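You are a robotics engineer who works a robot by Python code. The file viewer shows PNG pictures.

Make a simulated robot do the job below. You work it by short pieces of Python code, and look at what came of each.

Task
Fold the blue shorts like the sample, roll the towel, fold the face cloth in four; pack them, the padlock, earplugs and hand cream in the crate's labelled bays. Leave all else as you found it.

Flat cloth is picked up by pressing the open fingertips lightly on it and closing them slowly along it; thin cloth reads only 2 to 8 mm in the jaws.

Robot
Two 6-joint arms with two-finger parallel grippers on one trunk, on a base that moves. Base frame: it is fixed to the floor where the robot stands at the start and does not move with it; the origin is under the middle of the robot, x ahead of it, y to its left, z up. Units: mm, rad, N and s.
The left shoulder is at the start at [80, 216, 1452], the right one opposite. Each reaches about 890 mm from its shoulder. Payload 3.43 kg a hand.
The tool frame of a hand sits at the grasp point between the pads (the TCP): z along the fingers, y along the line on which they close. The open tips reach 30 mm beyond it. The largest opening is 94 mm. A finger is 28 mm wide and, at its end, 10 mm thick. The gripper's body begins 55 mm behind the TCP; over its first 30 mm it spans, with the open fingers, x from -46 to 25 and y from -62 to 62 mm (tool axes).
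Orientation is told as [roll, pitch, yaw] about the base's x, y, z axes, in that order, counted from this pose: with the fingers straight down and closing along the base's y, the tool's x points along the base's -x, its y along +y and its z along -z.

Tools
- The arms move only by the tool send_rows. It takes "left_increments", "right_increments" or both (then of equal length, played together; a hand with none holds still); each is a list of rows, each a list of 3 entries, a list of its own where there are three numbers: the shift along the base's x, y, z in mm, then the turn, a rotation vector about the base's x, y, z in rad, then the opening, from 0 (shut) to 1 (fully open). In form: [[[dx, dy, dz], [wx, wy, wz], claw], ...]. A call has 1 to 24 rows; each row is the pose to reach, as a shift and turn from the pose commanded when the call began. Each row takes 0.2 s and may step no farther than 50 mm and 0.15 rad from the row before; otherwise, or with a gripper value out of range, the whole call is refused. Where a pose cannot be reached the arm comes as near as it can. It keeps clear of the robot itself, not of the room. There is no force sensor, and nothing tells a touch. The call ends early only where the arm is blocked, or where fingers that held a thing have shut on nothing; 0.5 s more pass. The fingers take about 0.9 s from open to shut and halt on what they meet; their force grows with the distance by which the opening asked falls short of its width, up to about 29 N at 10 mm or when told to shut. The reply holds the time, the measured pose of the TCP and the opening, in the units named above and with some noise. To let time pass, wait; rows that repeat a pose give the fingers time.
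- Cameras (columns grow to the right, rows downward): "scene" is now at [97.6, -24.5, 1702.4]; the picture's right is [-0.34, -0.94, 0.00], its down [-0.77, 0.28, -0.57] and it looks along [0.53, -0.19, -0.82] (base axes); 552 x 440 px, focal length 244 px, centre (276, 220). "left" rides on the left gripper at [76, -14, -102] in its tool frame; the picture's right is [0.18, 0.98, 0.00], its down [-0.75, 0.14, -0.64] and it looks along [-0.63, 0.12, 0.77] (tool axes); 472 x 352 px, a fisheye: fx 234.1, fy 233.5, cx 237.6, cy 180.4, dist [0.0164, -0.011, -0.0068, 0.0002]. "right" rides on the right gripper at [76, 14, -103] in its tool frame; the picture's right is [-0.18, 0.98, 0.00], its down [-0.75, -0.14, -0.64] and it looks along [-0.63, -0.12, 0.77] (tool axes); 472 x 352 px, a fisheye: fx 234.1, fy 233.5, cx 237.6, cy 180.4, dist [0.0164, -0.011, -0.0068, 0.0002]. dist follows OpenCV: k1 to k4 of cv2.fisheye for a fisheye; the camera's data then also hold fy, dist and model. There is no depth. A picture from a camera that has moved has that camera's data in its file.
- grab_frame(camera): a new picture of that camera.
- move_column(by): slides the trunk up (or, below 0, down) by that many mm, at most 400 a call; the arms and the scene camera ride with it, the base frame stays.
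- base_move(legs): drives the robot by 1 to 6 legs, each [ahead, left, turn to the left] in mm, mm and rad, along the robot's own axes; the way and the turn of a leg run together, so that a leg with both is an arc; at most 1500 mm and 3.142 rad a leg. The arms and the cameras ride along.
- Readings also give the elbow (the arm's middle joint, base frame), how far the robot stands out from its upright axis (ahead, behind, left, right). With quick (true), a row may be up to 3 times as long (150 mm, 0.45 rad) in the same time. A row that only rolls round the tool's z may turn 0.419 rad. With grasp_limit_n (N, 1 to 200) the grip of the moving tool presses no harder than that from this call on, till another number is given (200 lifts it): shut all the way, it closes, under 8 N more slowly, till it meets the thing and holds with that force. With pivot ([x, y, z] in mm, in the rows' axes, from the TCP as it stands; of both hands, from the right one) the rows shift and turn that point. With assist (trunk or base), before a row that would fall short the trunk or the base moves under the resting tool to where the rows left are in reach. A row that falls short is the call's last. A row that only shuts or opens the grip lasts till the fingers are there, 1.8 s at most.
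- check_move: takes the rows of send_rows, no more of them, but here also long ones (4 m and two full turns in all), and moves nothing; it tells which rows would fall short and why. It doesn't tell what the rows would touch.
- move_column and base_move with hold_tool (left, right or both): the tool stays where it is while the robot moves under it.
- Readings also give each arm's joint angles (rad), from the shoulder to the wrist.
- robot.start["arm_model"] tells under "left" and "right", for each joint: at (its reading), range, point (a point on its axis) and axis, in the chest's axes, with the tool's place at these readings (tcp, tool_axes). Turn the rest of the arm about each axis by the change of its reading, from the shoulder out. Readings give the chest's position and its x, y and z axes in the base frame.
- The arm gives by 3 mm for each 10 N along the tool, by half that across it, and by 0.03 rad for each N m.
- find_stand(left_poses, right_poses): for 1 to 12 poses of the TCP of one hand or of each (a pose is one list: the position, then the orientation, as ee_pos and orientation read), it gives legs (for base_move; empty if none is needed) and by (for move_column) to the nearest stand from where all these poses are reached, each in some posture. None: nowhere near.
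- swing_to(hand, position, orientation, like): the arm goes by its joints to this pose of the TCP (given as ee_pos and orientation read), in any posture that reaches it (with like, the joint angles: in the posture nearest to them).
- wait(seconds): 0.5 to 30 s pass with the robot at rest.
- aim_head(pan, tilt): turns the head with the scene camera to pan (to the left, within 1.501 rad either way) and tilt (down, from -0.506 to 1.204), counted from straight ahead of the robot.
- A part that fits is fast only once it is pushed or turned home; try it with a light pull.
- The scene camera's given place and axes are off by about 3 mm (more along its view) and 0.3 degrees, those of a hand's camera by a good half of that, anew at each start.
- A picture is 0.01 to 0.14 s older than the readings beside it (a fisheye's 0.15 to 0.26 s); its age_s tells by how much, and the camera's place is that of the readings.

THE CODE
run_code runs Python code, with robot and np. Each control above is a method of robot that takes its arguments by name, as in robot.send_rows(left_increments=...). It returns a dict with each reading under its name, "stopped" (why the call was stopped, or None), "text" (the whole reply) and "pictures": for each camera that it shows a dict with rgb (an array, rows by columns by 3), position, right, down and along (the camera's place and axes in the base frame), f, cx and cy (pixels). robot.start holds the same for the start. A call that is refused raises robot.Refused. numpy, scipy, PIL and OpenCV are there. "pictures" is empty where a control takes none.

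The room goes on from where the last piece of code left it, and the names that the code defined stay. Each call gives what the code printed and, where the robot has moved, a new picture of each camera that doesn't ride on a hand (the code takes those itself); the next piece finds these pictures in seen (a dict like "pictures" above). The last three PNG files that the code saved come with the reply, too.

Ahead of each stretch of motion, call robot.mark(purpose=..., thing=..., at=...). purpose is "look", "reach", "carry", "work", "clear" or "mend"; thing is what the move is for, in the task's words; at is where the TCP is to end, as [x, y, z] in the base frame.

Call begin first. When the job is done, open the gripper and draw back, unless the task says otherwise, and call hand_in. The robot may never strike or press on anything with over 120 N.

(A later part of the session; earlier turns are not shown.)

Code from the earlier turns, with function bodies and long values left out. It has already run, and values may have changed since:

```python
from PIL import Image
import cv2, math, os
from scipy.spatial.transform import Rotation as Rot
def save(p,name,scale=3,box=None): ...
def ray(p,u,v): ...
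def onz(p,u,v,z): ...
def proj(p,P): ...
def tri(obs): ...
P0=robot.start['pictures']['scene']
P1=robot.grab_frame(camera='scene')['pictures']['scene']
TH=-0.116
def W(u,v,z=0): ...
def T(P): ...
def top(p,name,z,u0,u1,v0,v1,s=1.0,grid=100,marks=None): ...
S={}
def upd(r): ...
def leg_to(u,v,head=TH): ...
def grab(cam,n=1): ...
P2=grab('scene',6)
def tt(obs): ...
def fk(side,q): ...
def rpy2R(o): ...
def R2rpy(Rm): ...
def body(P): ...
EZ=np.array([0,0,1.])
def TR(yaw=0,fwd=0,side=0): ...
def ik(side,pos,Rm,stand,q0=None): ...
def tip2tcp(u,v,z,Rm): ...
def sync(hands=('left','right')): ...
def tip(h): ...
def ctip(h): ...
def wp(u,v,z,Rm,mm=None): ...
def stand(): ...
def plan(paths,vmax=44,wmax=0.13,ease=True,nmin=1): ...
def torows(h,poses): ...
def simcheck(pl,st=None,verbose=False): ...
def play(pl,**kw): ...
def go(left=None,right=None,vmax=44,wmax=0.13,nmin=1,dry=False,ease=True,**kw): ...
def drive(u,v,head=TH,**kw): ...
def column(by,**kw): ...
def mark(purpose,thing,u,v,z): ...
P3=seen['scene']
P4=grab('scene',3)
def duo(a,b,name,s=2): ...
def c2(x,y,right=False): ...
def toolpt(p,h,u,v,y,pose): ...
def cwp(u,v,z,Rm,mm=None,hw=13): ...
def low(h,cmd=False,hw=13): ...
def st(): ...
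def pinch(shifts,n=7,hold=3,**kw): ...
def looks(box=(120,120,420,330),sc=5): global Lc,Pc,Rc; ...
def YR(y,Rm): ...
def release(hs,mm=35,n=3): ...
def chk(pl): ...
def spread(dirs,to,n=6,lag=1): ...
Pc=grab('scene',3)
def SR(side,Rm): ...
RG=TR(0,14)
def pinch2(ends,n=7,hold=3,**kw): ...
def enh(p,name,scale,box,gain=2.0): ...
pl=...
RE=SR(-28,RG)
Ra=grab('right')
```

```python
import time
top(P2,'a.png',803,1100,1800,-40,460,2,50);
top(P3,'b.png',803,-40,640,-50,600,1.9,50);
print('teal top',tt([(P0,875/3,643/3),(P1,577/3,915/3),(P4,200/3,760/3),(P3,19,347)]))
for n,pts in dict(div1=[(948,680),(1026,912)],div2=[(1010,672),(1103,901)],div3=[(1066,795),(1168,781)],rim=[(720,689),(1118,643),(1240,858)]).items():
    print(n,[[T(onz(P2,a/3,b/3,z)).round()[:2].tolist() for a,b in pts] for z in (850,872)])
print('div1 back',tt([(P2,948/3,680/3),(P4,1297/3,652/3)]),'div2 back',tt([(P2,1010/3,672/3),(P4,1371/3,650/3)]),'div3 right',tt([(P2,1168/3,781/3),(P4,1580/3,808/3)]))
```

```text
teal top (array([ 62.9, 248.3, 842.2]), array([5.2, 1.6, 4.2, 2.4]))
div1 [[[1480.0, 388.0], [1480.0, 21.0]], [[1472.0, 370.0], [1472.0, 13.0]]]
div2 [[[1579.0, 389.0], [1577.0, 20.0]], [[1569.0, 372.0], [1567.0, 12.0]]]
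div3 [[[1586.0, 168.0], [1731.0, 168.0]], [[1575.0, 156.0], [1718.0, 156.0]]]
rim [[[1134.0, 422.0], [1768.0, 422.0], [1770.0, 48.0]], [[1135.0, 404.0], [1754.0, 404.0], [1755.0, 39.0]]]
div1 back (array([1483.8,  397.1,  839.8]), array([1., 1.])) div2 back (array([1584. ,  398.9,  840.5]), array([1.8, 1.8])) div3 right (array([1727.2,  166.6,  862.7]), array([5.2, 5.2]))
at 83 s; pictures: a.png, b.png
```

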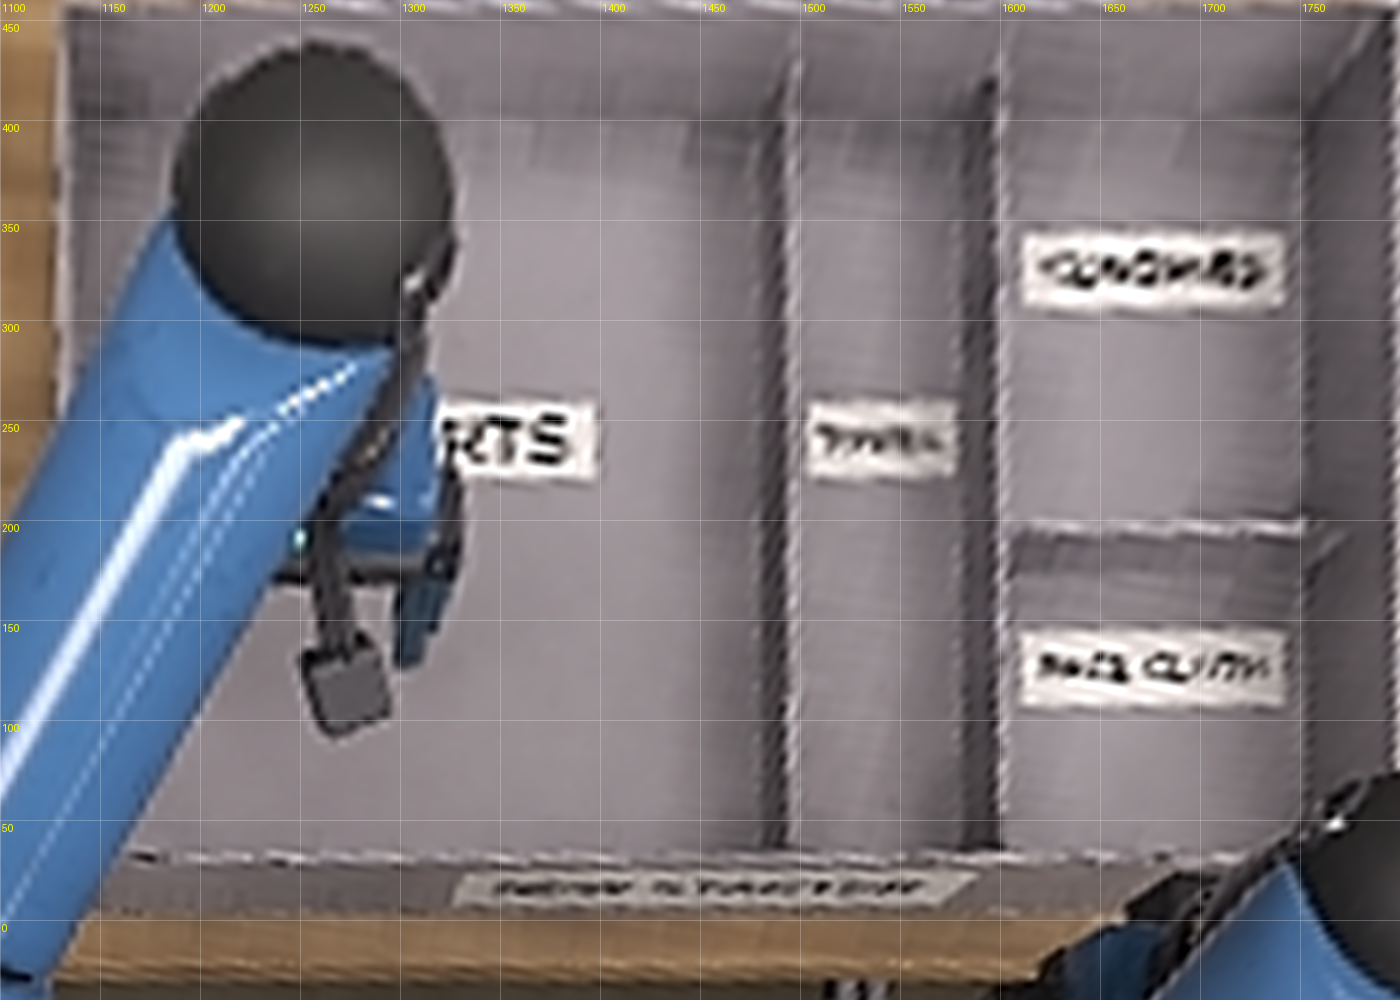

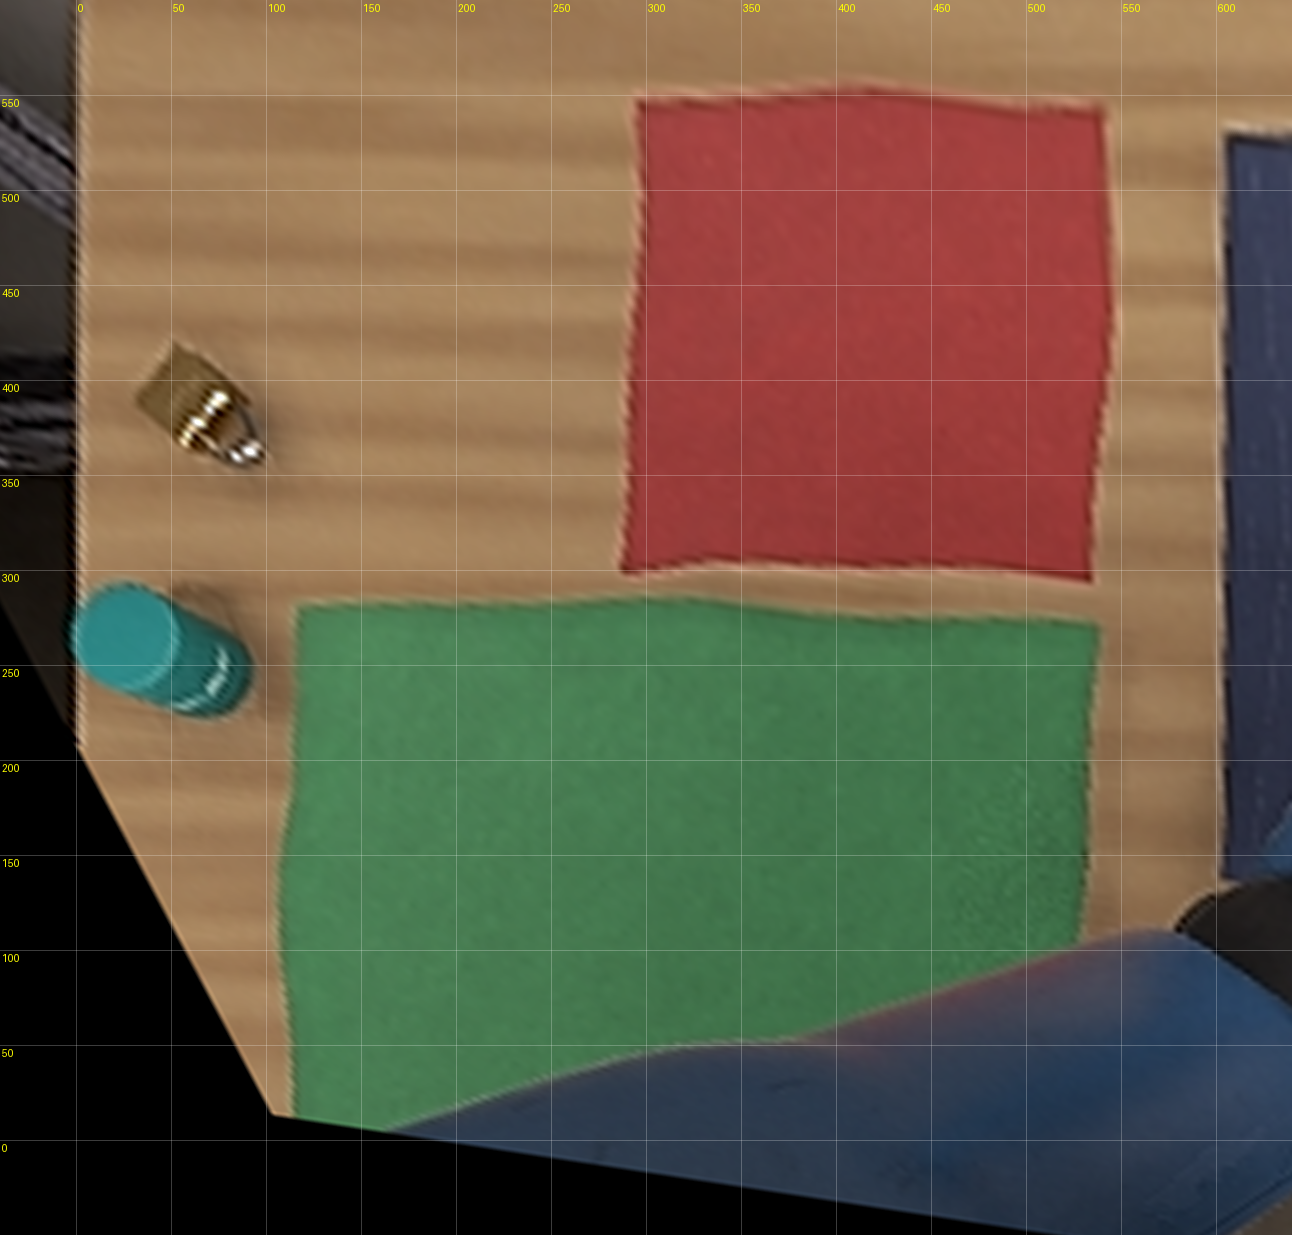

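```python
class Rod:
    """own 2-D model of a strip of cloth (mm, weight per length = 1, g scaled), for planning only"""
    def __init__(s,L=420,ds=10,lg=18,t=4,mu_t=0.4,mu_c=0.7,mu_f=1.0):
        s.n=int(L/ds)+1; s.ds=ds; s.t=t; s.B=lg**3; s.mu=(mu_t,mu_c,mu_f)
        s.x=np.stack([np.arange(s.n)*float(ds),np.full(s.n,t/2)],1); s.v=np.zeros_like(s.x)
        s.m=ds/9810.; s.ks=3000.; s.kc=600.; s.dt=3.5e-4
        s.st=np.zeros(s.n); s.sc=np.zeros((s.n,s.n-1)); s.sf={}
        i=np.arange(s.n)[:,None]; j=np.arange(s.n-1)[None,:]; s.ok=(j>i+1)|(j<i-2)
        s.k=0; s.log=[]
    def pairs(s):
        mid=(s.x[1:]+s.x[:-1])/2
        d=np.linalg.norm(s.x[:,None]-mid[None],axis=2)
        m=(d<s.ds/2+s.t+3)&s.ok; s.I,s.J=np.nonzero(m); s.sc*=m
    def step(s,caps=(),pins=None):
        x,v=s.x,s.v; F=np.zeros_like(x); F[:,1]-=s.ds
        if s.k%15==0: s.pairs()
        s.k+=1
        e=x[1:]-x[:-1]; l=np.hypot(e[:,0],e[:,1]); d=e/l[:,None]; dv=v[1:]-v[:-1]
        f=(s.ks*(l-s.ds)+0.25*(dv*d).sum(1))[:,None]*d; F[:-1]+=f; F[1:]-=f
        nn=np.stack([-d[:,1],d[:,0]],1); om=(dv*nn).sum(1)/l
        th=np.arctan2(d[:-1,0]*d[1:,1]-d[:-1,1]*d[1:,0],(d[:-1]*d[1:]).sum(1)); s.th=th
        M=np.concatenate([[0],s.B/s.ds*th+1.5*(om[1:]-om[:-1]),[0]])
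        q=((M[1:]-M[:-1])/l)[:,None]*nn; F[1:]+=q; F[:-1]-=q
        N=np.maximum(0,s.kc*(s.t/2-x[:,1])-0.5*v[:,1]*(x[:,1]<s.t/2))
        s.st=np.clip(s.st-s.kc*v[:,0]*s.dt,-s.mu[0]*N,s.mu[0]*N); F[:,1]+=N; F[:,0]+=s.st
        I,J=s.I,s.J
        if len(I):
            r=x[I]-x[J]; a=np.clip((r*d[J]).sum(1)/l[J],0,1); r=r-a[:,None]*e[J]; dist=np.hypot(r[:,0],r[:,1])+1e-9; n=r/dist[:,None]
            vr=v[I]-v[J]-a[:,None]*dv[J]; tg=np.stack([-n[:,1],n[:,0]],1)
            N=np.maximum(0,0.4*s.kc*(s.t-dist)-0.15*(vr*n).sum(1)*(dist<s.t))
            ft=np.clip(s.sc[I,J]-0.4*s.kc*(vr*tg).sum(1)*s.dt,-s.mu[1]*N,s.mu[1]*N); s.sc[I,J]=ft
            f=N[:,None]*n+ft[:,None]*tg
            for c in (0,1): F[:,c]+=np.bincount(I,f[:,c],s.n)-np.bincount(J,f[:,c]*(1-a),s.n)-np.bincount(J+1,f[:,c]*a,s.n)
        for ci,(A,Bp,rad,vA,vB) in enumerate(caps):
            X=np.vstack([x,(x[1:]+x[:-1])/2]); V=np.vstack([v,(v[1:]+v[:-1])/2])
            ee=Bp-A; a=np.clip((X-A)@ee/(ee@ee),0,1); r=X-A-a[:,None]*ee; dist=np.hypot(r[:,0],r[:,1])+1e-9; n=r/dist[:,None]
            vr=V-vA-a[:,None]*(vB-vA); tg=np.stack([-n[:,1],n[:,0]],1)
            N=np.maximum(0,s.kc*(rad+s.t/2-dist))
            ft=np.clip(s.sf.get(ci,0)-s.kc*(vr*tg).sum(1)*s.dt,-s.mu[2]*N,s.mu[2]*N); s.sf[ci]=ft
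            f=N[:,None]*n+ft[:,None]*tg; F+=f[:s.n]; F[1:]+=f[s.n:]/2; F[:-1]+=f[s.n:]/2
        v+=s.dt*(F/s.m-12*v); x+=s.dt*v
        if pins is not None:
            for i,p in pins.items(): x[i]=p; v[i]=0
    def run(s,T_,capf=None,pinf=None,snap=1):
        n=int(T_/s.dt)
        for k in range(n):
            caps=()
            if capf:
                if k%10==0:
                    c0=capf(k/n); c1=capf(min(1,(k+10)/n)); vel=[((b[0]-a[0])/(10*s.dt),(b[1]-a[1])/(10*s.dt)) for a,b in zip(c0,c1)]
                caps=[(a[0]+w[0]*s.dt*(k%10),a[1]+w[1]*s.dt*(k%10),a[2],w[0],w[1]) for a,w in zip(c0,vel)]
            s.step(caps,pinf(k/n) if pinf else None)
            if snap and (k+1)%(n//snap)==0: s.log.append((s.x.copy(),caps,-s.th.sum()/2/np.pi))
def sheet(logs,name,x0=-20,x1=300,sc=1.0,cols=6):
    w=int((x1-x0)*sc); h=int(110*sc); rows=sum((len(l)+cols-1)//cols for l in logs)
    im=np.full((rows*h,cols*w,3),255,np.uint8); r0=0
    for lg in logs:
        for k,(x,caps,turn) in enumerate(lg):
            ox=(k%cols)*w; oy=(r0+k//cols+1)*h-5; sub=im[oy+5-h:oy+5,ox:ox+w]
            P=lambda p:(int((p[0]-x0)*sc*16),int((h-5-p[1]*sc)*16))
            for c in caps: cv2.line(sub,P(c[0]),P(c[1]),(120,150,255),int(2*c[2]*sc),cv2.LINE_AA,4)
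            cv2.polylines(sub,[np.array([P(p) for p in x])],False,(0,120,0),2,cv2.LINE_AA,4)
            cv2.putText(sub,'%.2f s%.0f'%(turn,x[-1,0]-(len(x)-1)*10),(3,12),0,0.4,(0,0,0)); cv2.rectangle(sub,(0,0),(w-1,h-1),(200,200,200))
        r0+=(len(lg)+cols-1)//cols
    Image.fromarray(im).save(name)
import copy
def foldstart(rod,end,hgt,endz=15,endang=45):
    def pinf(a):
        p=np.array([10+(end-10)*(1-math.cos(math.pi*a))/2,2+hgt*math.sin(math.pi*a)+endz*a]); ang=math.radians(180-(180-endang)*min(1,a*1.2))
        return {1:p,0:p+10*np.array([math.cos(ang),math.sin(ang)])}
    rod.run(1.0,pinf=pinf,snap=2); rod.run(0.4,snap=1)
t0=time.time(); logs=[]
for lg in (14,20):
    for end in (100,130):
        r_=Rod(lg=lg); foldstart(r_,end,end*0.4); logs+=r_.log
sheet([logs],'a.png'); print(time.time()-t0)
```

```text
1.266998052597046
at 83 s; pictures: a.png
```

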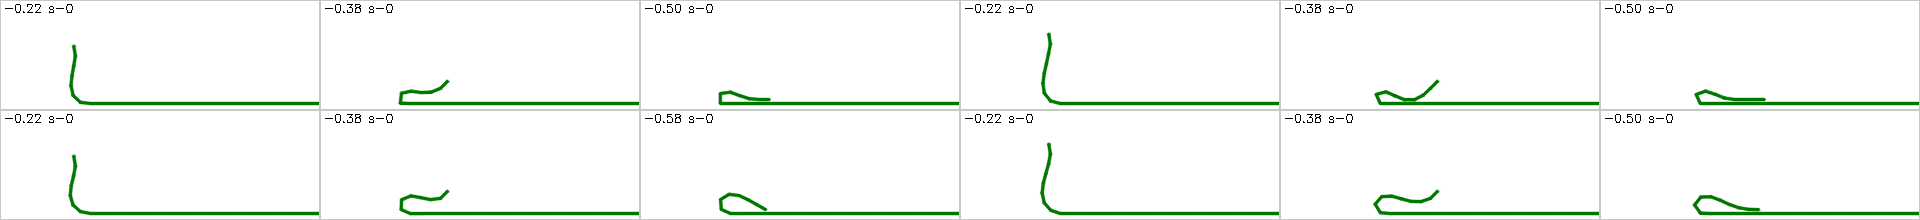

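```python
def grip_caps(cx,cz,ang,gap,Lf=60):
    """tips' midpoint (cx,cz); ang>0: wrist ahead (+x)"""
    a=math.radians(ang); up=np.array([math.sin(a),math.cos(a)]); y=np.array([math.cos(a),-math.sin(a)]); c=np.array([cx,cz],float)
    return [(c+sg*y*(gap/2+4)+up*4,c+sg*y*(gap/2+4)+up*Lf,4) for sg in (-1,1)]
def gmove(rod,keys,T_=None,snap=1):
    for a,b in zip(keys[:-1],keys[1:]):
        a=np.array(a,float);b=np.array(b,float)
        rod.run(T_ or max(0.3,np.abs(b-a).max()/90),capf=lambda t:grip_caps(*(a+(b-a)*t)),snap=snap)
def shape(rod):
    x=rod.x; up=x[:,1]>rod.t/2+1.5
    return x[:,0].min()-rod.t/2,x[up,0].max()+rod.t/2,x[:,1].max()+rod.t/2
t0=time.time(); logs=[]
for lg,end in ((16,110),(22,120),(28,150)):
    r_=Rod(lg=lg); foldstart(r_,end,end*0.4); r_.log=r_.log[-1:]
    b,f,h=shape(r_); gap=f-b+8
    g2=22
    gmove(r_,[((b+f)/2,40,0,gap),((b+f)/2,2.5,5,gap)][:1]+[((b+f)/2,2.5,-3,gap),(f+4-g2/2,4,0,g2),(f+4-g2/2+22,17,55,g2),(f+4-g2/2+22,20,55,g2+10),(f+4-g2/2+22+40,50,55,g2+10)])
    logs.append(r_.log)
sheet(logs,'a.png'); print(time.time()-t0)
```

```text
5.56563138961792
at 83 s; pictures: a.png
```

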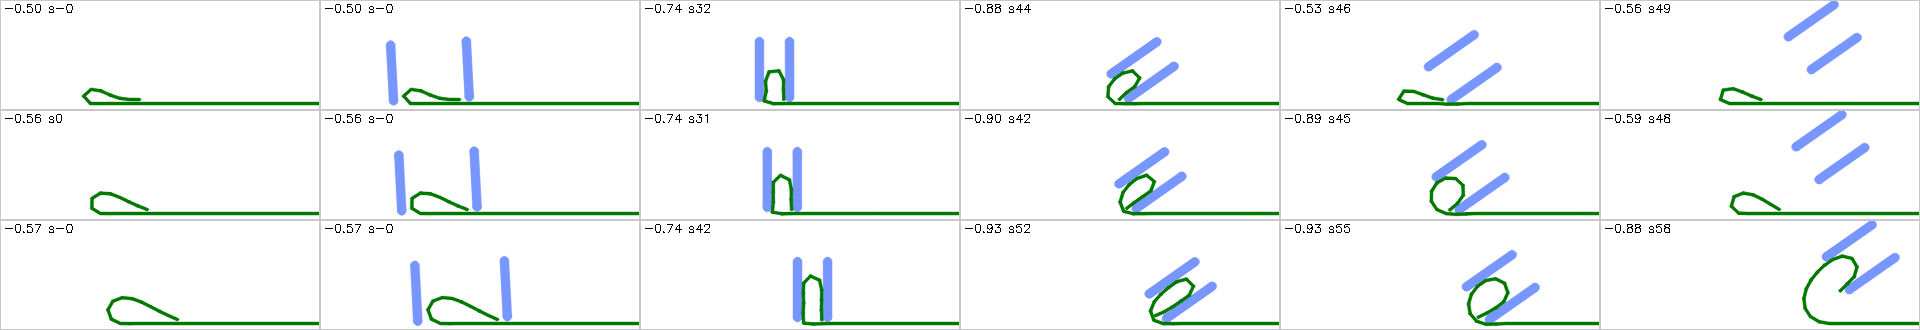

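```python
def flipF(rod,g2=14,a0=-35,a1=55,over=0.75,snap=1):
    b,f,h=shape(rod); w=f-b
    a=math.radians(-a0); gap=min(80,(h*0.9+4)/math.sin(a)); y=np.array([math.cos(a),math.sin(a)])
    rear=np.array([b-3,2.0]); c0=rear+y*gap/2
    c1=rear+np.array([14,0])+y*g2/2
    R=f-c1[0]
    keys=[(c0[0]-25*math.sin(a),c0[1]+25*math.cos(a),a0,gap),(c0[0],c0[1],a0,gap),(c1[0],c1[1],a0,g2),(f-R*0.35,R*0.75,0,g2),(f+R*0.35,R*0.72,35,g2),(f+R*over,h*0.5+12,a1,g2),(f+R*over+4,h*0.5+14,a1,g2+14),(f+R*over+40,h*0.5+45,a1,g2+14)]
    gmove(rod,keys,snap=snap)
t0=time.time(); logs=[]
for lg,end in ((16,110),(22,120),(28,150)):
    r_=Rod(lg=lg); foldstart(r_,end,end*0.4); r_.log=r_.log[-1:]
    flipF(r_); flipF(r_,g2=22)
    logs.append(r_.log)
sheet(logs,'a.png',x0=20,x1=260,cols=8); print(time.time()-t0)
```

```text
10.7934250831604
at 83 s; pictures: a.png
```

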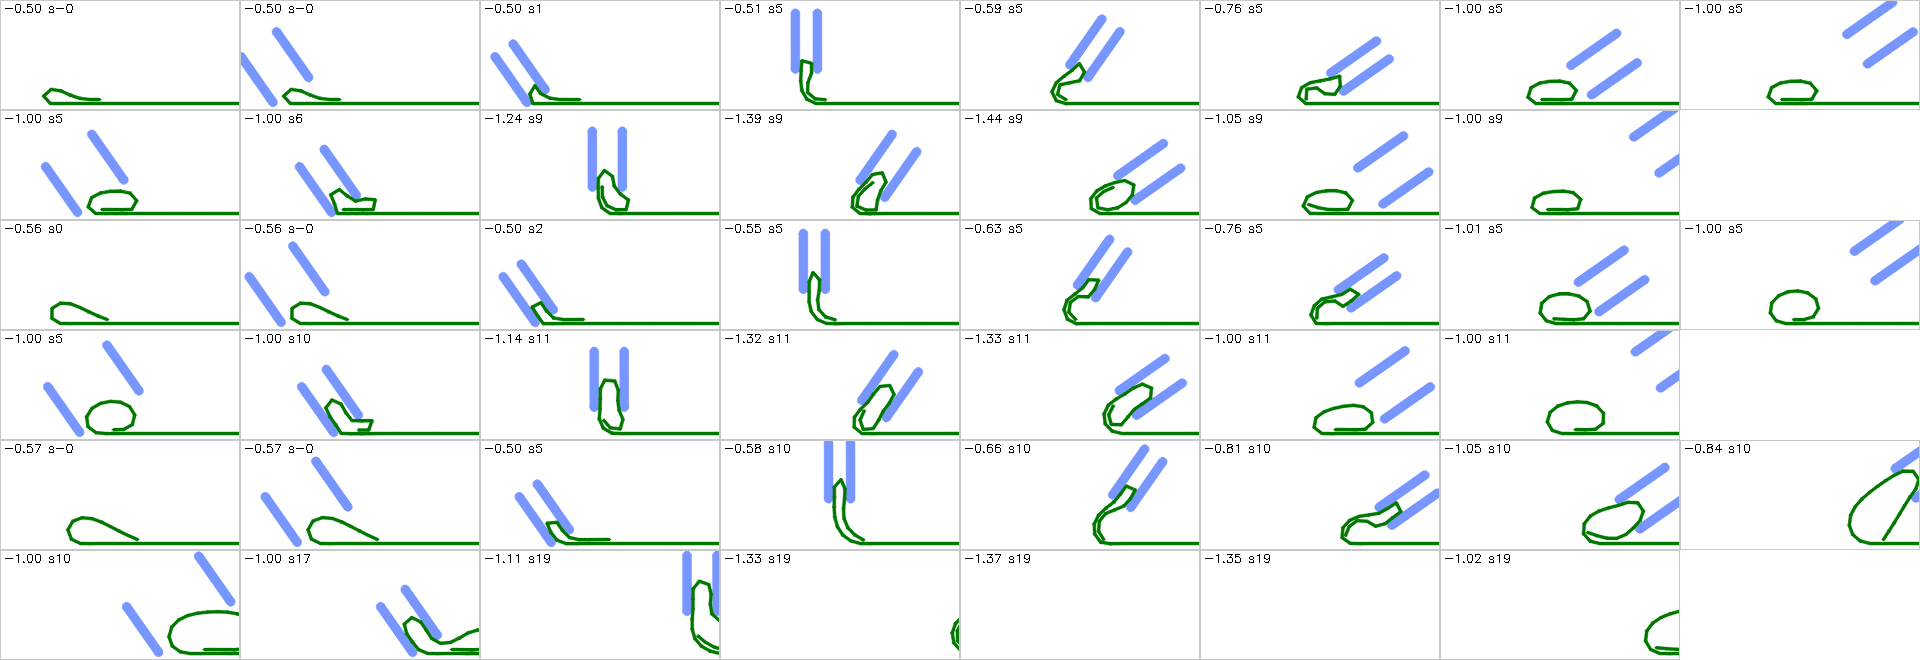

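```python
def palm(rod,Lp,travel,sq=0.7,slope=0,grow=0.012,snap=5,lead=8):
    b,f,h=shape(rod); c=(b+f)/2; z0=h*sq+4
    def cp(x,z): return [(np.array([x-Lp,z+slope*Lp]),np.array([x,z]),4)]
    x0=c+lead
    rod.run(0.3,capf=lambda t:cp(x0,h+6+(z0-h-6)*t),snap=1)
    rod.run(travel/130,capf=lambda t:cp(x0+travel*t,z0+(grow-slope/2)*travel*t),snap=snap)
    z1=z0+(grow-slope/2)*travel
    rod.run(0.3,capf=lambda t:cp(x0+travel,z1+35*t),snap=0); rod.run(0.6,snap=1)
t0=time.time(); logs=[]; base={}
for lg,end in ((16,110),(22,120)):
    r_=Rod(lg=lg); foldstart(r_,end,end*0.4); flipF(r_); r_.log=r_.log[-1:]; base[lg]=copy.deepcopy(r_)
    palm(r_,140,250,0.8); palm(r_,140,250,0.8,snap=6)
    logs.append(r_.log)
sheet(logs,'a.png',x0=60,x1=500,cols=4); print(time.time()-t0)
```

```text
9.995106220245361
at 83 s; pictures: a.png
```

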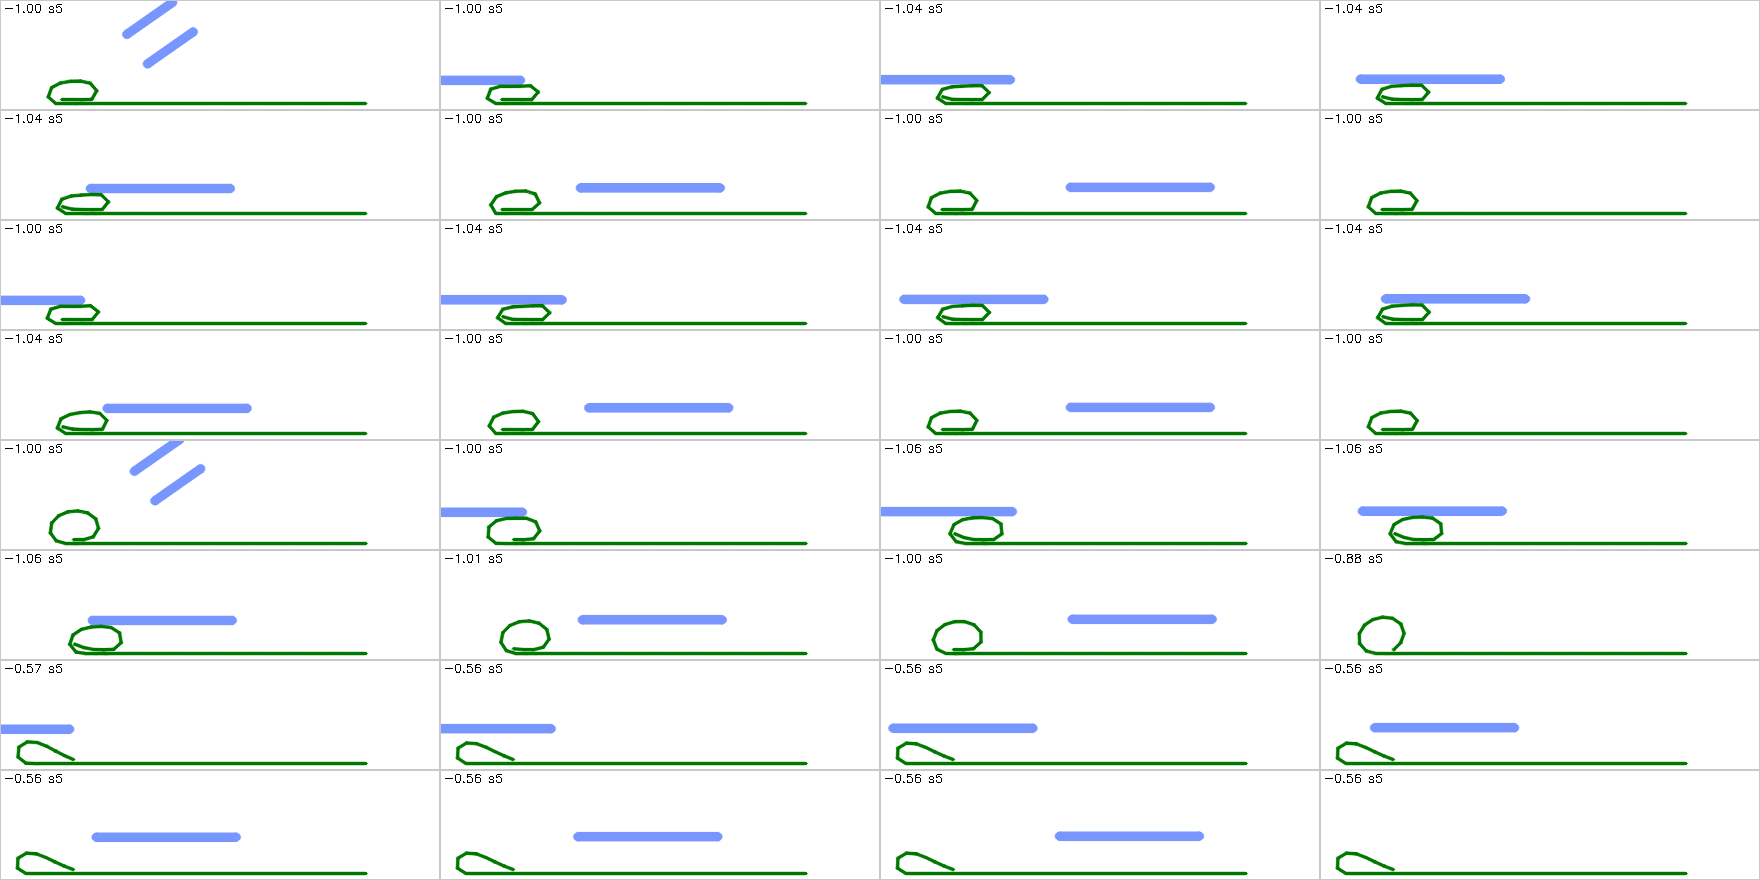

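```python
def segd(p1,q1,p2,q2):
    t=np.linspace(0,1,12)[:,None]; A=p1+(q1-p1)*t; d=q2-p2
    a=np.clip((A-p2)@d/max(d@d,1e-9),0,1)[:,None]; return np.linalg.norm(A-p2-a*d,axis=1).min()
def capsules(side,q,st):
    u,v,h,zc=st; C=Rot.from_rotvec(EZ*(TH+h)).as_matrix(); c=W(u,v,zc)
    p,Rm,pts=fk(side,q); p=C@p+c; Rm=C@Rm; pts=[C@x+c for x in pts]; t=lambda *a:p+Rm@np.array(a,float); sg=-1 if side=='left' else 1
    return [(pts[1],pts[3],50),(pts[3],pts[4],45),(pts[4],pts[5],42),(pts[5],t(0,0,-115),40),(t(-8,-38,-75),t(-8,38,-75),34),(t(-45,0,-110),t(-45,0,-130),22),(t(30,0,-130),t(76,14*sg,-105),19),(t(0,0,-50),t(0,0,20),20)]
def clear(ql,qr,st):
    return min(segd(a[0],a[1],b[0],b[1])-a[2]-b[2] for a in capsules('left',ql,st) for b in capsules('right',qr,st))
def evalstand(st,poses):
    ql=[0,0.3,0,1.4,0,-1.6,0];qr=list(ql); E=0;Cl=1e9;mj=1e9
    for wl,wr in poses:
        ql,el,_=ik('left',wl[0],wl[1],st,ql); qr,er,_=ik('right',wr[0],wr[1],st,qr)
        E=max(E,el,er); Cl=min(Cl,clear(ql,qr,st)); mj=min(mj,2.007+ql[5],2.007+qr[5],ql[3]-0.25,qr[3]-0.25)
    return round(E),round(Cl),round(mj,2)
RN=TR(0,20);RF=TR(0,0)
poses=[(cwp(u,55,z,SR(sd,RN)),cwp(u,205,z,SR(sd,RF))) for u,z,sd in [(127,802,4),(180,845,-20),(230,822,-52),(165,808,30),(225,850,0),(290,828,-52)]]
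res=[]
for u in (250,320,390,460):
  for v in (-240,-300):
    for h in (0,0.25,0.5):
      for zc in (1300,1396):
        res.append((evalstand((u,v,h,zc),poses),(u,v,h,zc)))
for r_ in sorted(res,key=lambda r:(r[0][0]>1,-min(r[0][1],40)-50*min(r[0][2],0.2)))[:14]: print(r_)
```

```text
((0, -24, np.float64(0.12)), (390, -240, 0.5, 1396))
((0, -49, np.float64(0.03)), (320, -240, 0.25, 1396))
((0, -65, np.float64(0.19)), (320, -300, 0.5, 1396))
((0, -65, np.float64(0.16)), (250, -300, 0.25, 1396))
((0, -64, np.float64(0.12)), (320, -240, 0.5, 1396))
((0, -68, np.float64(0.05)), (250, -240, 0.25, 1396))
((0, -72, np.float64(0.05)), (250, -240, 0.5, 1396))
((4, 27, np.float64(-0.03)), (460, -240, 0.5, 1300))
((35, 19, np.float64(-0.03)), (460, -240, 0.5, 1396))
((37, 18, np.float64(-0.03)), (460, -240, 0.25, 1300))
((27, 15, np.float64(-0.0)), (390, -240, 0.25, 1300))
((48, 16, np.float64(-0.03)), (390, -240, 0, 1300))
((68, 14, np.float64(-0.03)), (460, -240, 0.25, 1396))
((21, 13, np.float64(-0.03)), (460, -300, 0.5, 1300))
at 83 s; pictures: none, as the robot has not moved
```

```python
for fw,ff in ((20,0),(8,0)):
  RN=TR(0,fw);RF=TR(0,ff)
  poses=[(cwp(u,55,z,SR(sd,RN)),cwp(u,205,z,SR(sd,RF))) for u,z,sd in [(127,802,4),(180,845,-20),(230,822,-52),(165,808,30),(225,850,0),(290,828,-52)]]
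  res=[]
  for u in (470,540,610):
    for v in (-230,-280):
      for h in (0.6,0.9,1.2):
        for zc in (1340,1396):
          res.append((evalstand((u,v,h,zc),poses),(u,v,h,zc)))
  for r_ in sorted(res,key=lambda r:(r[0][0]>1,-min(r[0][1],30)-100*min(r[0][2],0.2)))[:7]: print(fw,r_)
enh(Lc,'a.png',6,(0,0,160,200),1.5)
```

```text
20 ((0, -4, np.float64(0.17)), (540, -230, 1.2, 1396))
20 ((0, -10, np.float64(0.17)), (470, -230, 0.9, 1396))
20 ((0, -19, np.float64(0.19)), (540, -280, 1.2, 1396))
20 ((0, -23, np.float64(0.17)), (470, -280, 0.9, 1396))
20 ((0, -21, np.float64(0.02)), (540, -280, 1.2, 1340))
20 ((0, -25, np.float64(0.03)), (470, -280, 0.9, 1340))
20 ((0, -54, np.float64(0.03)), (470, -230, 1.2, 1396))
8 ((0, -27, np.float64(0.17)), (540, -230, 1.2, 1396))
8 ((0, -31, np.float64(0.17)), (470, -230, 0.9, 1396))
8 ((0, -41, np.float64(0.17)), (470, -280, 0.9, 1396))
8 ((0, -37, np.float64(0.02)), (540, -280, 1.2, 1340))
8 ((0, -40, np.float64(0.03)), (470, -280, 0.9, 1340))
8 ((0, -64, np.float64(0.03)), (470, -230, 1.2, 1396))
8 ((0, -73, np.float64(0.1)), (470, -280, 1.2, 1396))
at 83 s; pictures: a.png
```

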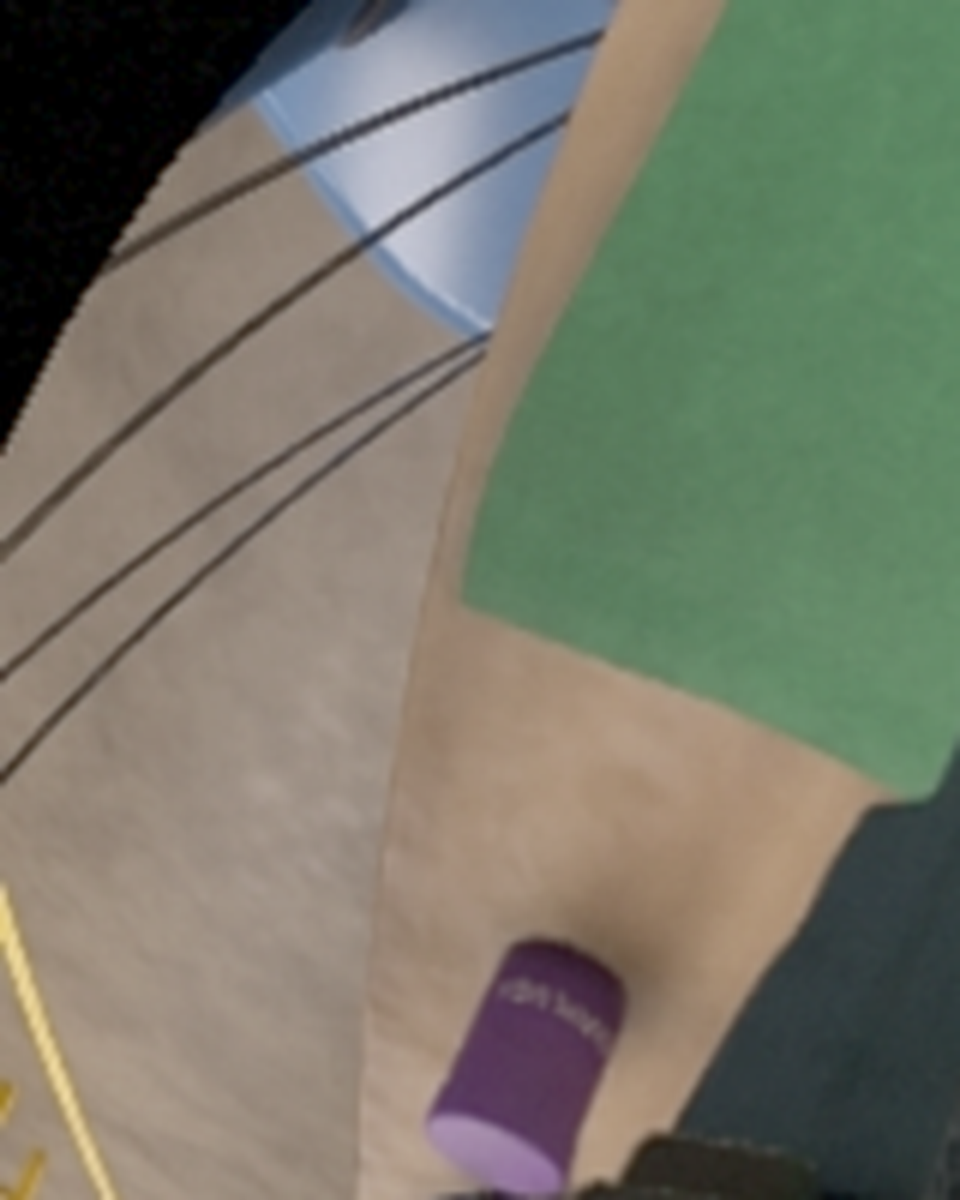

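```python
RN=TR(0,28);RF=TR(0,0)
poses=[(cwp(u,42,z,SR(sd,RN)),cwp(u,205,z,SR(sd,RF))) for u,z,sd in [(127,802,4),(180,845,-20),(215,822,-50),(165,808,30),(225,850,0),(280,828,-48)]]
res=[]
for u in (400,450,500,550):
    for v in (-240,-280):
      for h in (0.35,0.55,0.75):
        for zc in (1330,1360,1396):
          res.append((evalstand((u,v,h,zc),poses),(u,v,h,zc)))
for r_ in sorted(res,key=lambda r:(r[0][0]>1,-min(r[0][1],30)-100*min(r[0][2],0.2)))[:12]: print(r_)
```

```text
((0, 31, np.float64(0.19)), (450, -240, 0.75, 1396))
((0, 28, np.float64(0.08)), (450, -240, 0.75, 1360))
((0, 15, np.float64(0.18)), (400, -240, 0.55, 1396))
((0, 28, np.float64(0.01)), (400, -240, 0.35, 1330))
((0, 49, np.float64(-0.03)), (450, -240, 0.55, 1330))
((0, 63, np.float64(-0.03)), (500, -240, 0.75, 1330))
((0, 15, np.float64(0.1)), (450, -280, 0.75, 1360))
((0, 10, np.float64(0.09)), (400, -240, 0.55, 1360))
((0, 17, np.float64(0.01)), (450, -280, 0.75, 1330))
((1, 12, np.float64(-0.0)), (400, -240, 0.55, 1330))
((0, 1, np.float64(0.11)), (400, -280, 0.55, 1360))
((0, -9, np.float64(0.13)), (400, -240, 0.75, 1396))
at 83 s; pictures: none, as the robot has not moved
```

```python
def relpose(w,st_new,st_now=None):
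    """the pose that, ridden along from the present stand to st_new, becomes w"""
    a=st_now or stand(); b=st_new
    Rz=Rot.from_rotvec(EZ*(a[2]-b[2])).as_matrix()
    return (W(a[0],a[1],a[3])+Rz@(w[0]-W(b[0],b[1],b[3])),Rz@w[1],w[2])
sync()
ST=(450,-240,0.75,stand()[3])
mark('reach','towel',130,205,832)
wl=relpose(cwp(140,42,890,RN,48),ST); wr=relpose(cwp(140,205,890,RF,48),ST)
def armclear(pl):
    st_=stand(); ql=S['left_joint angles'];qr=S['right_joint angles']; out=[]
    n=len(next(iter(pl.values())))
    for i in range(n):
        if 'left' in pl: ql=ik('left',pl['left'][i][0],pl['left'][i][1],st_,ql)[0]
        if 'right' in pl: qr=ik('right',pl['right'][i][0],pl['right'][i][1],st_,qr)[0]
        out.append(round(clear(ql,qr,st_)))
    print('clear',out); return min(out)
pl=go(left=[wl],right=[wr],dry=True); armclear(pl)
if chk(pl):
    play(pl)
    drive(450,-240,TH+0.75)
    upd(robot.aim_head(pan=-0.1,tilt=1.1))
    st(); looks(box=(130,110,430,330))
    a=top(Lc,None,803,20,300,-40,320,3,20); b=top(Rc,None,803,20,300,-40,320,3,20)
    Image.fromarray(np.hstack([a,b])).save('c.png')
```

```text
left rows 9 ik err [0, 0, 0, 0, 0, 0, 0, 0, 0] min elbow z 1032 max dq 0.14 end q [-0.4  -0.16  0.    2.07  0.16 -1.45 -0.33]
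right rows 9 ik err [0, 0, 0, 0, 0, 0, 0, 0, 0] min elbow z 1048 max dq 0.19 end q [-0.3   0.36  0.    1.5   0.   -1.86  1.04]
clear [331, 331, 331, 331, 284, 208, 139, 82, 63]
every row is in reach
left tip [655.9 118.9 896.3] cmd [655.3 119.  896.1] w 48.8 t 85.6
right tip [758.9 229.8 889.9] cmd [759.1 229.4 890. ] w 46.2 t 85.6
base None [ 4.49922e+02 -2.41046e+02  7.41000e-01  1.39620e+03] t 88.1
left low [141.5  44.6 890.3] cmd [143.1  44.7 890.7] w 48.8 q [-0.407, -0.162, 0.0, 2.075, 0.161, -1.452, -0.328]
right low [143.3 207.9 890. ] cmd [144.8 208.  890.3] w 46.2 q [-0.293, 0.363, 0.0, 1.496, 0.0, -1.861, 1.044]
at 89 s; pictures: scene, a.png, b.png, c.png
```

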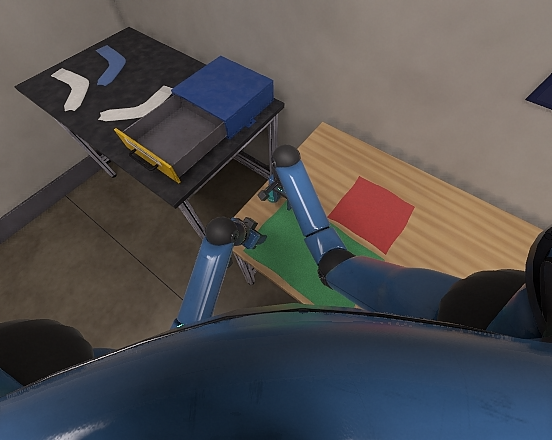

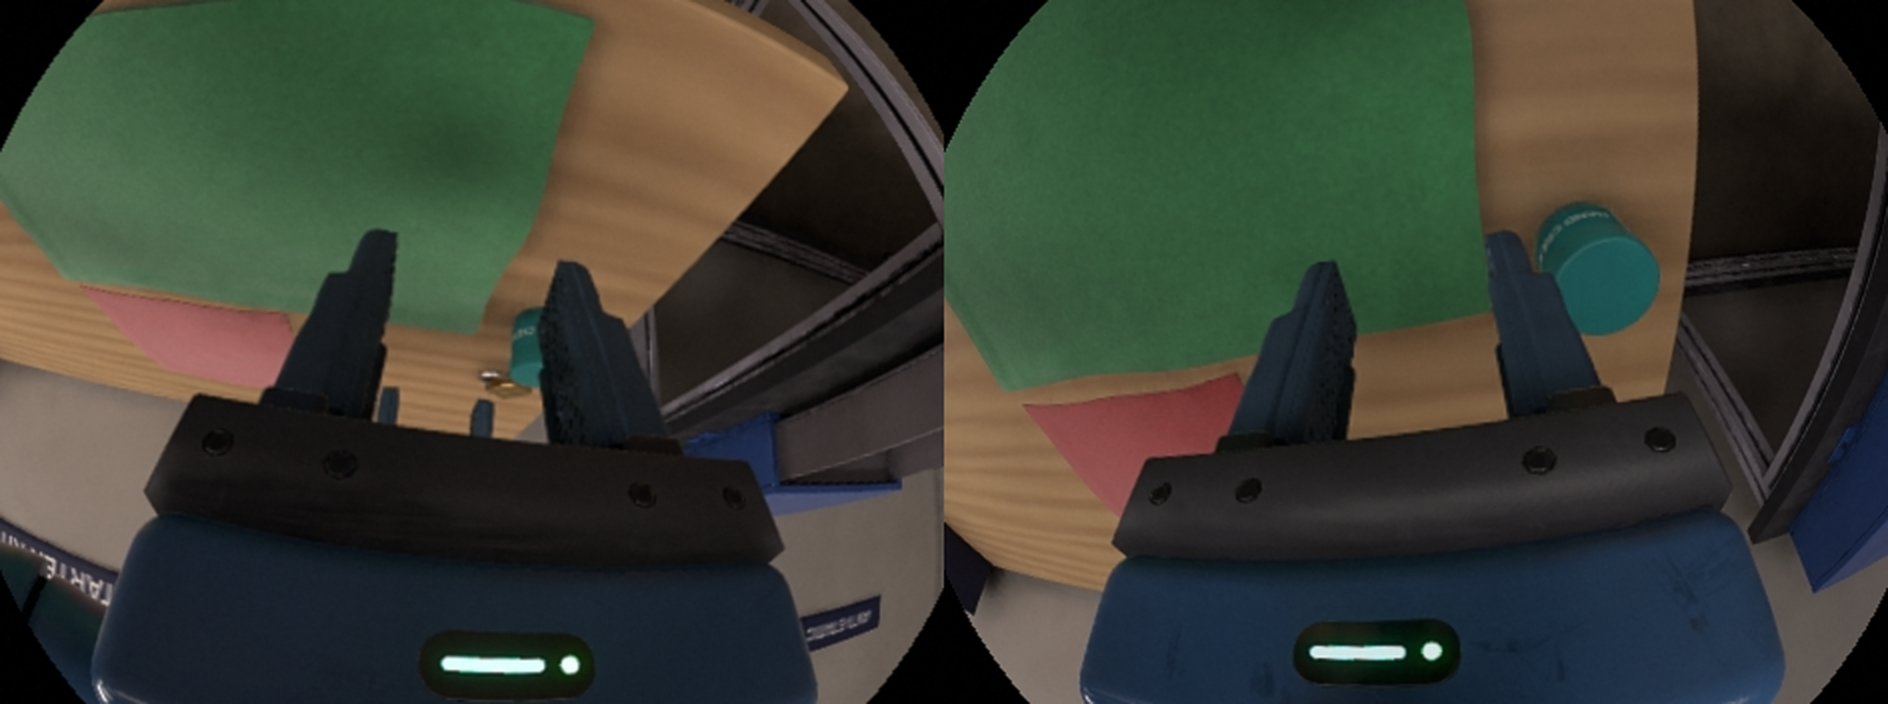

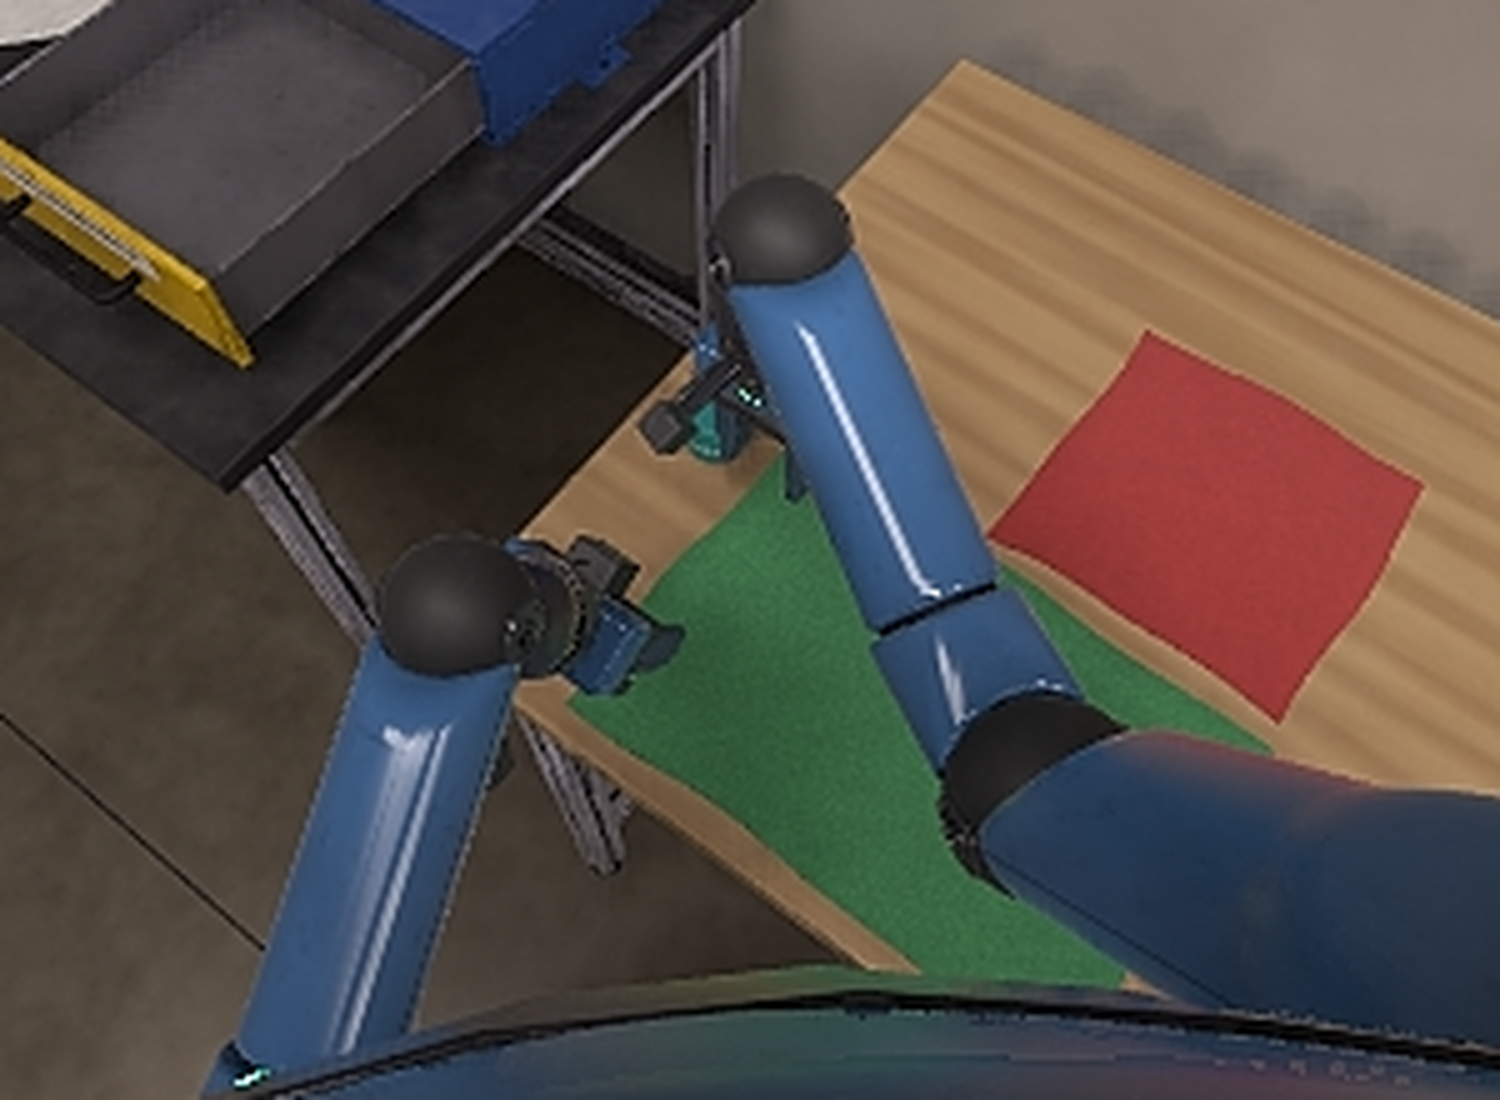

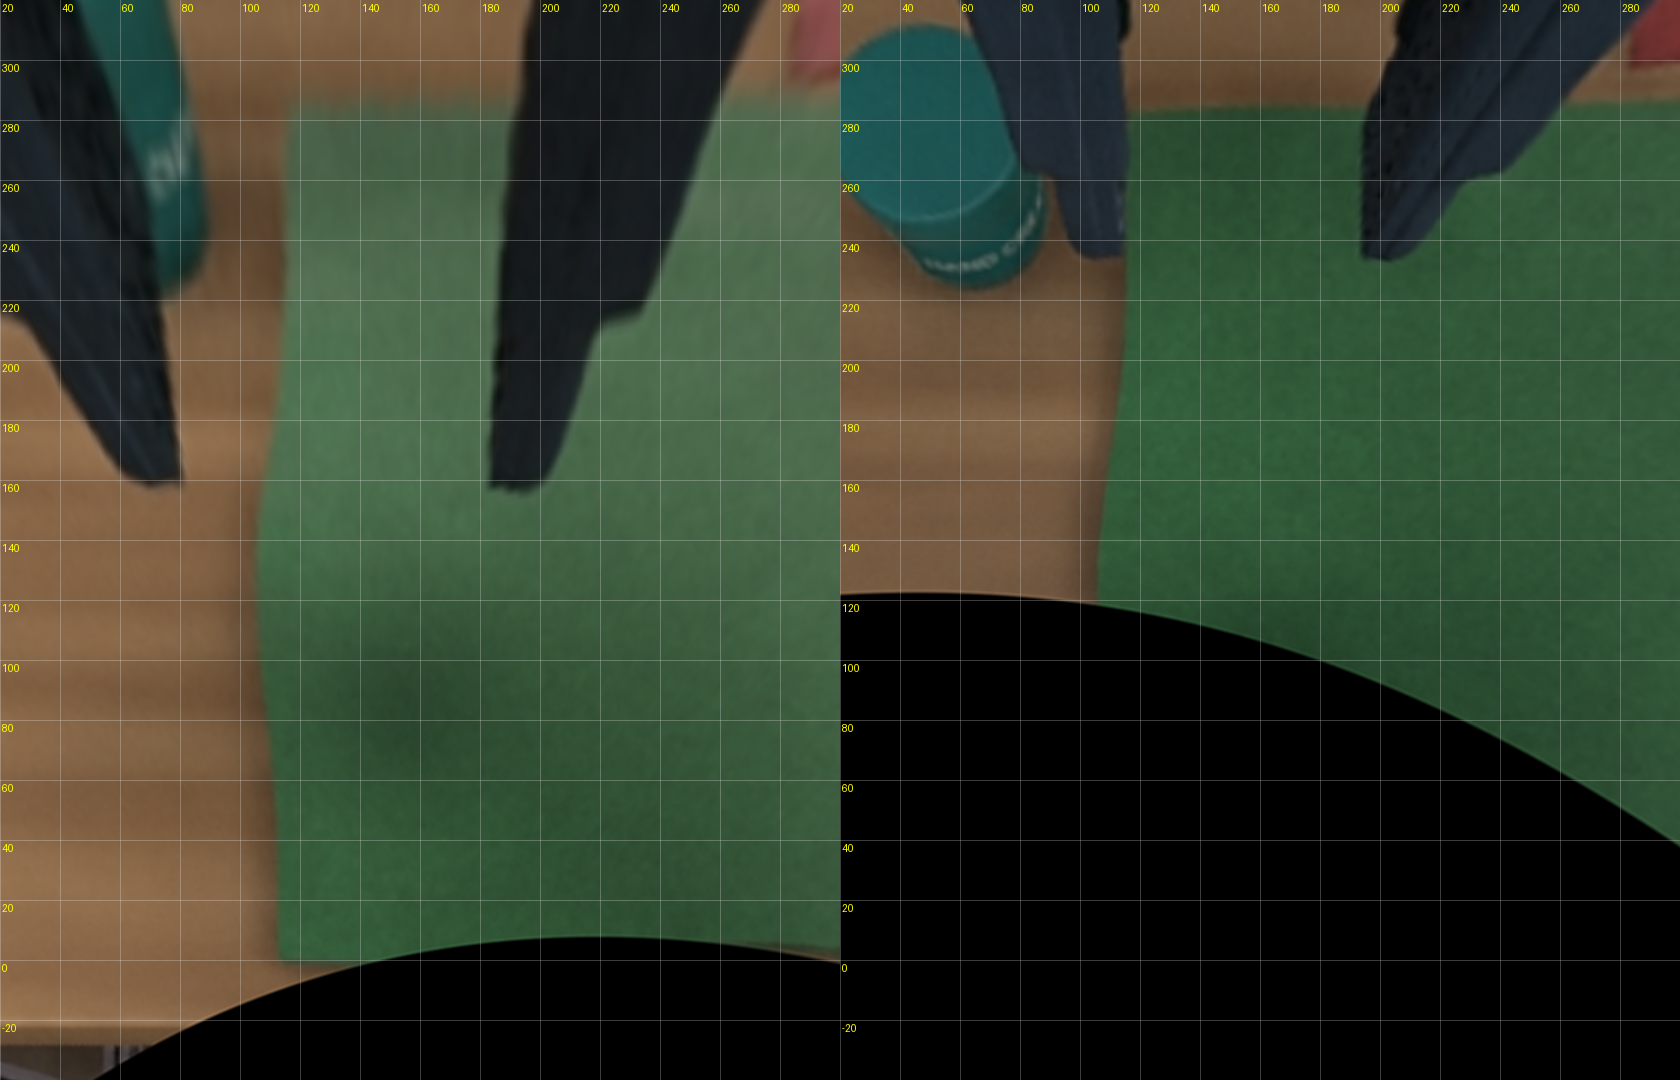

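```python
sync()
VN,VF=50,210
go(left=[cwp(129,VN,825,SR(4,RN),44),cwp(127,VN,800.7,SR(4,RN),44)],right=[cwp(132,VF,825,SR(4,RF),44),cwp(130,VF,800.7,SR(4,RF),44)],vmax=25)
st(); La=grab('left');Ra=grab('right');duo(La,Ra,'a.png')
pinch2({'left':cwp(145,VN,801,SR(8,RN)),'right':cwp(148,VF,801,SR(8,RF))},n=6)
st(); Lb=grab('left');Rb=grab('right');duo(Lb,Rb,'b.png')
```

```text
left tip [126.8  61.8 808.6] cmd [126.6  61.5 806.8] w 45.2 t 90.4
right tip [130.5 209.7 802.7] cmd [130.  210.  800.7] w 42.9 t 90.4
left low [127.2  50.4 802.4] cmd [127.   50.  800.7] w 45.2 q [-0.325, -0.145, 0.0, 1.775, 0.267, -1.204, -0.442]
right low [130.5 209.7 802.7] cmd [130.  210.  800.7] w 42.9 q [-0.319, 0.443, 0.0, 1.093, -0.033, -1.599, 1.058]
left tip [143.7  61.6 809.1] cmd [144.2  61.5 807. ] w 6.6 t 92.3
right tip [146.6 209.9 805.3] cmd [148. 210. 801.] w 5.0 t 92.3
left low [144.6  50.2 803. ] cmd [145.  50. 801.] w 6.6 q [-0.337, -0.148, 0.0, 1.777, 0.318, -1.223, -0.415]
right low [146.6 209.9 805.3] cmd [148. 210. 801.] w 5.0 q [-0.318, 0.445, 0.0, 1.093, -0.068, -1.662, 1.052]
at 92 s; pictures: scene, a.png, b.png
```

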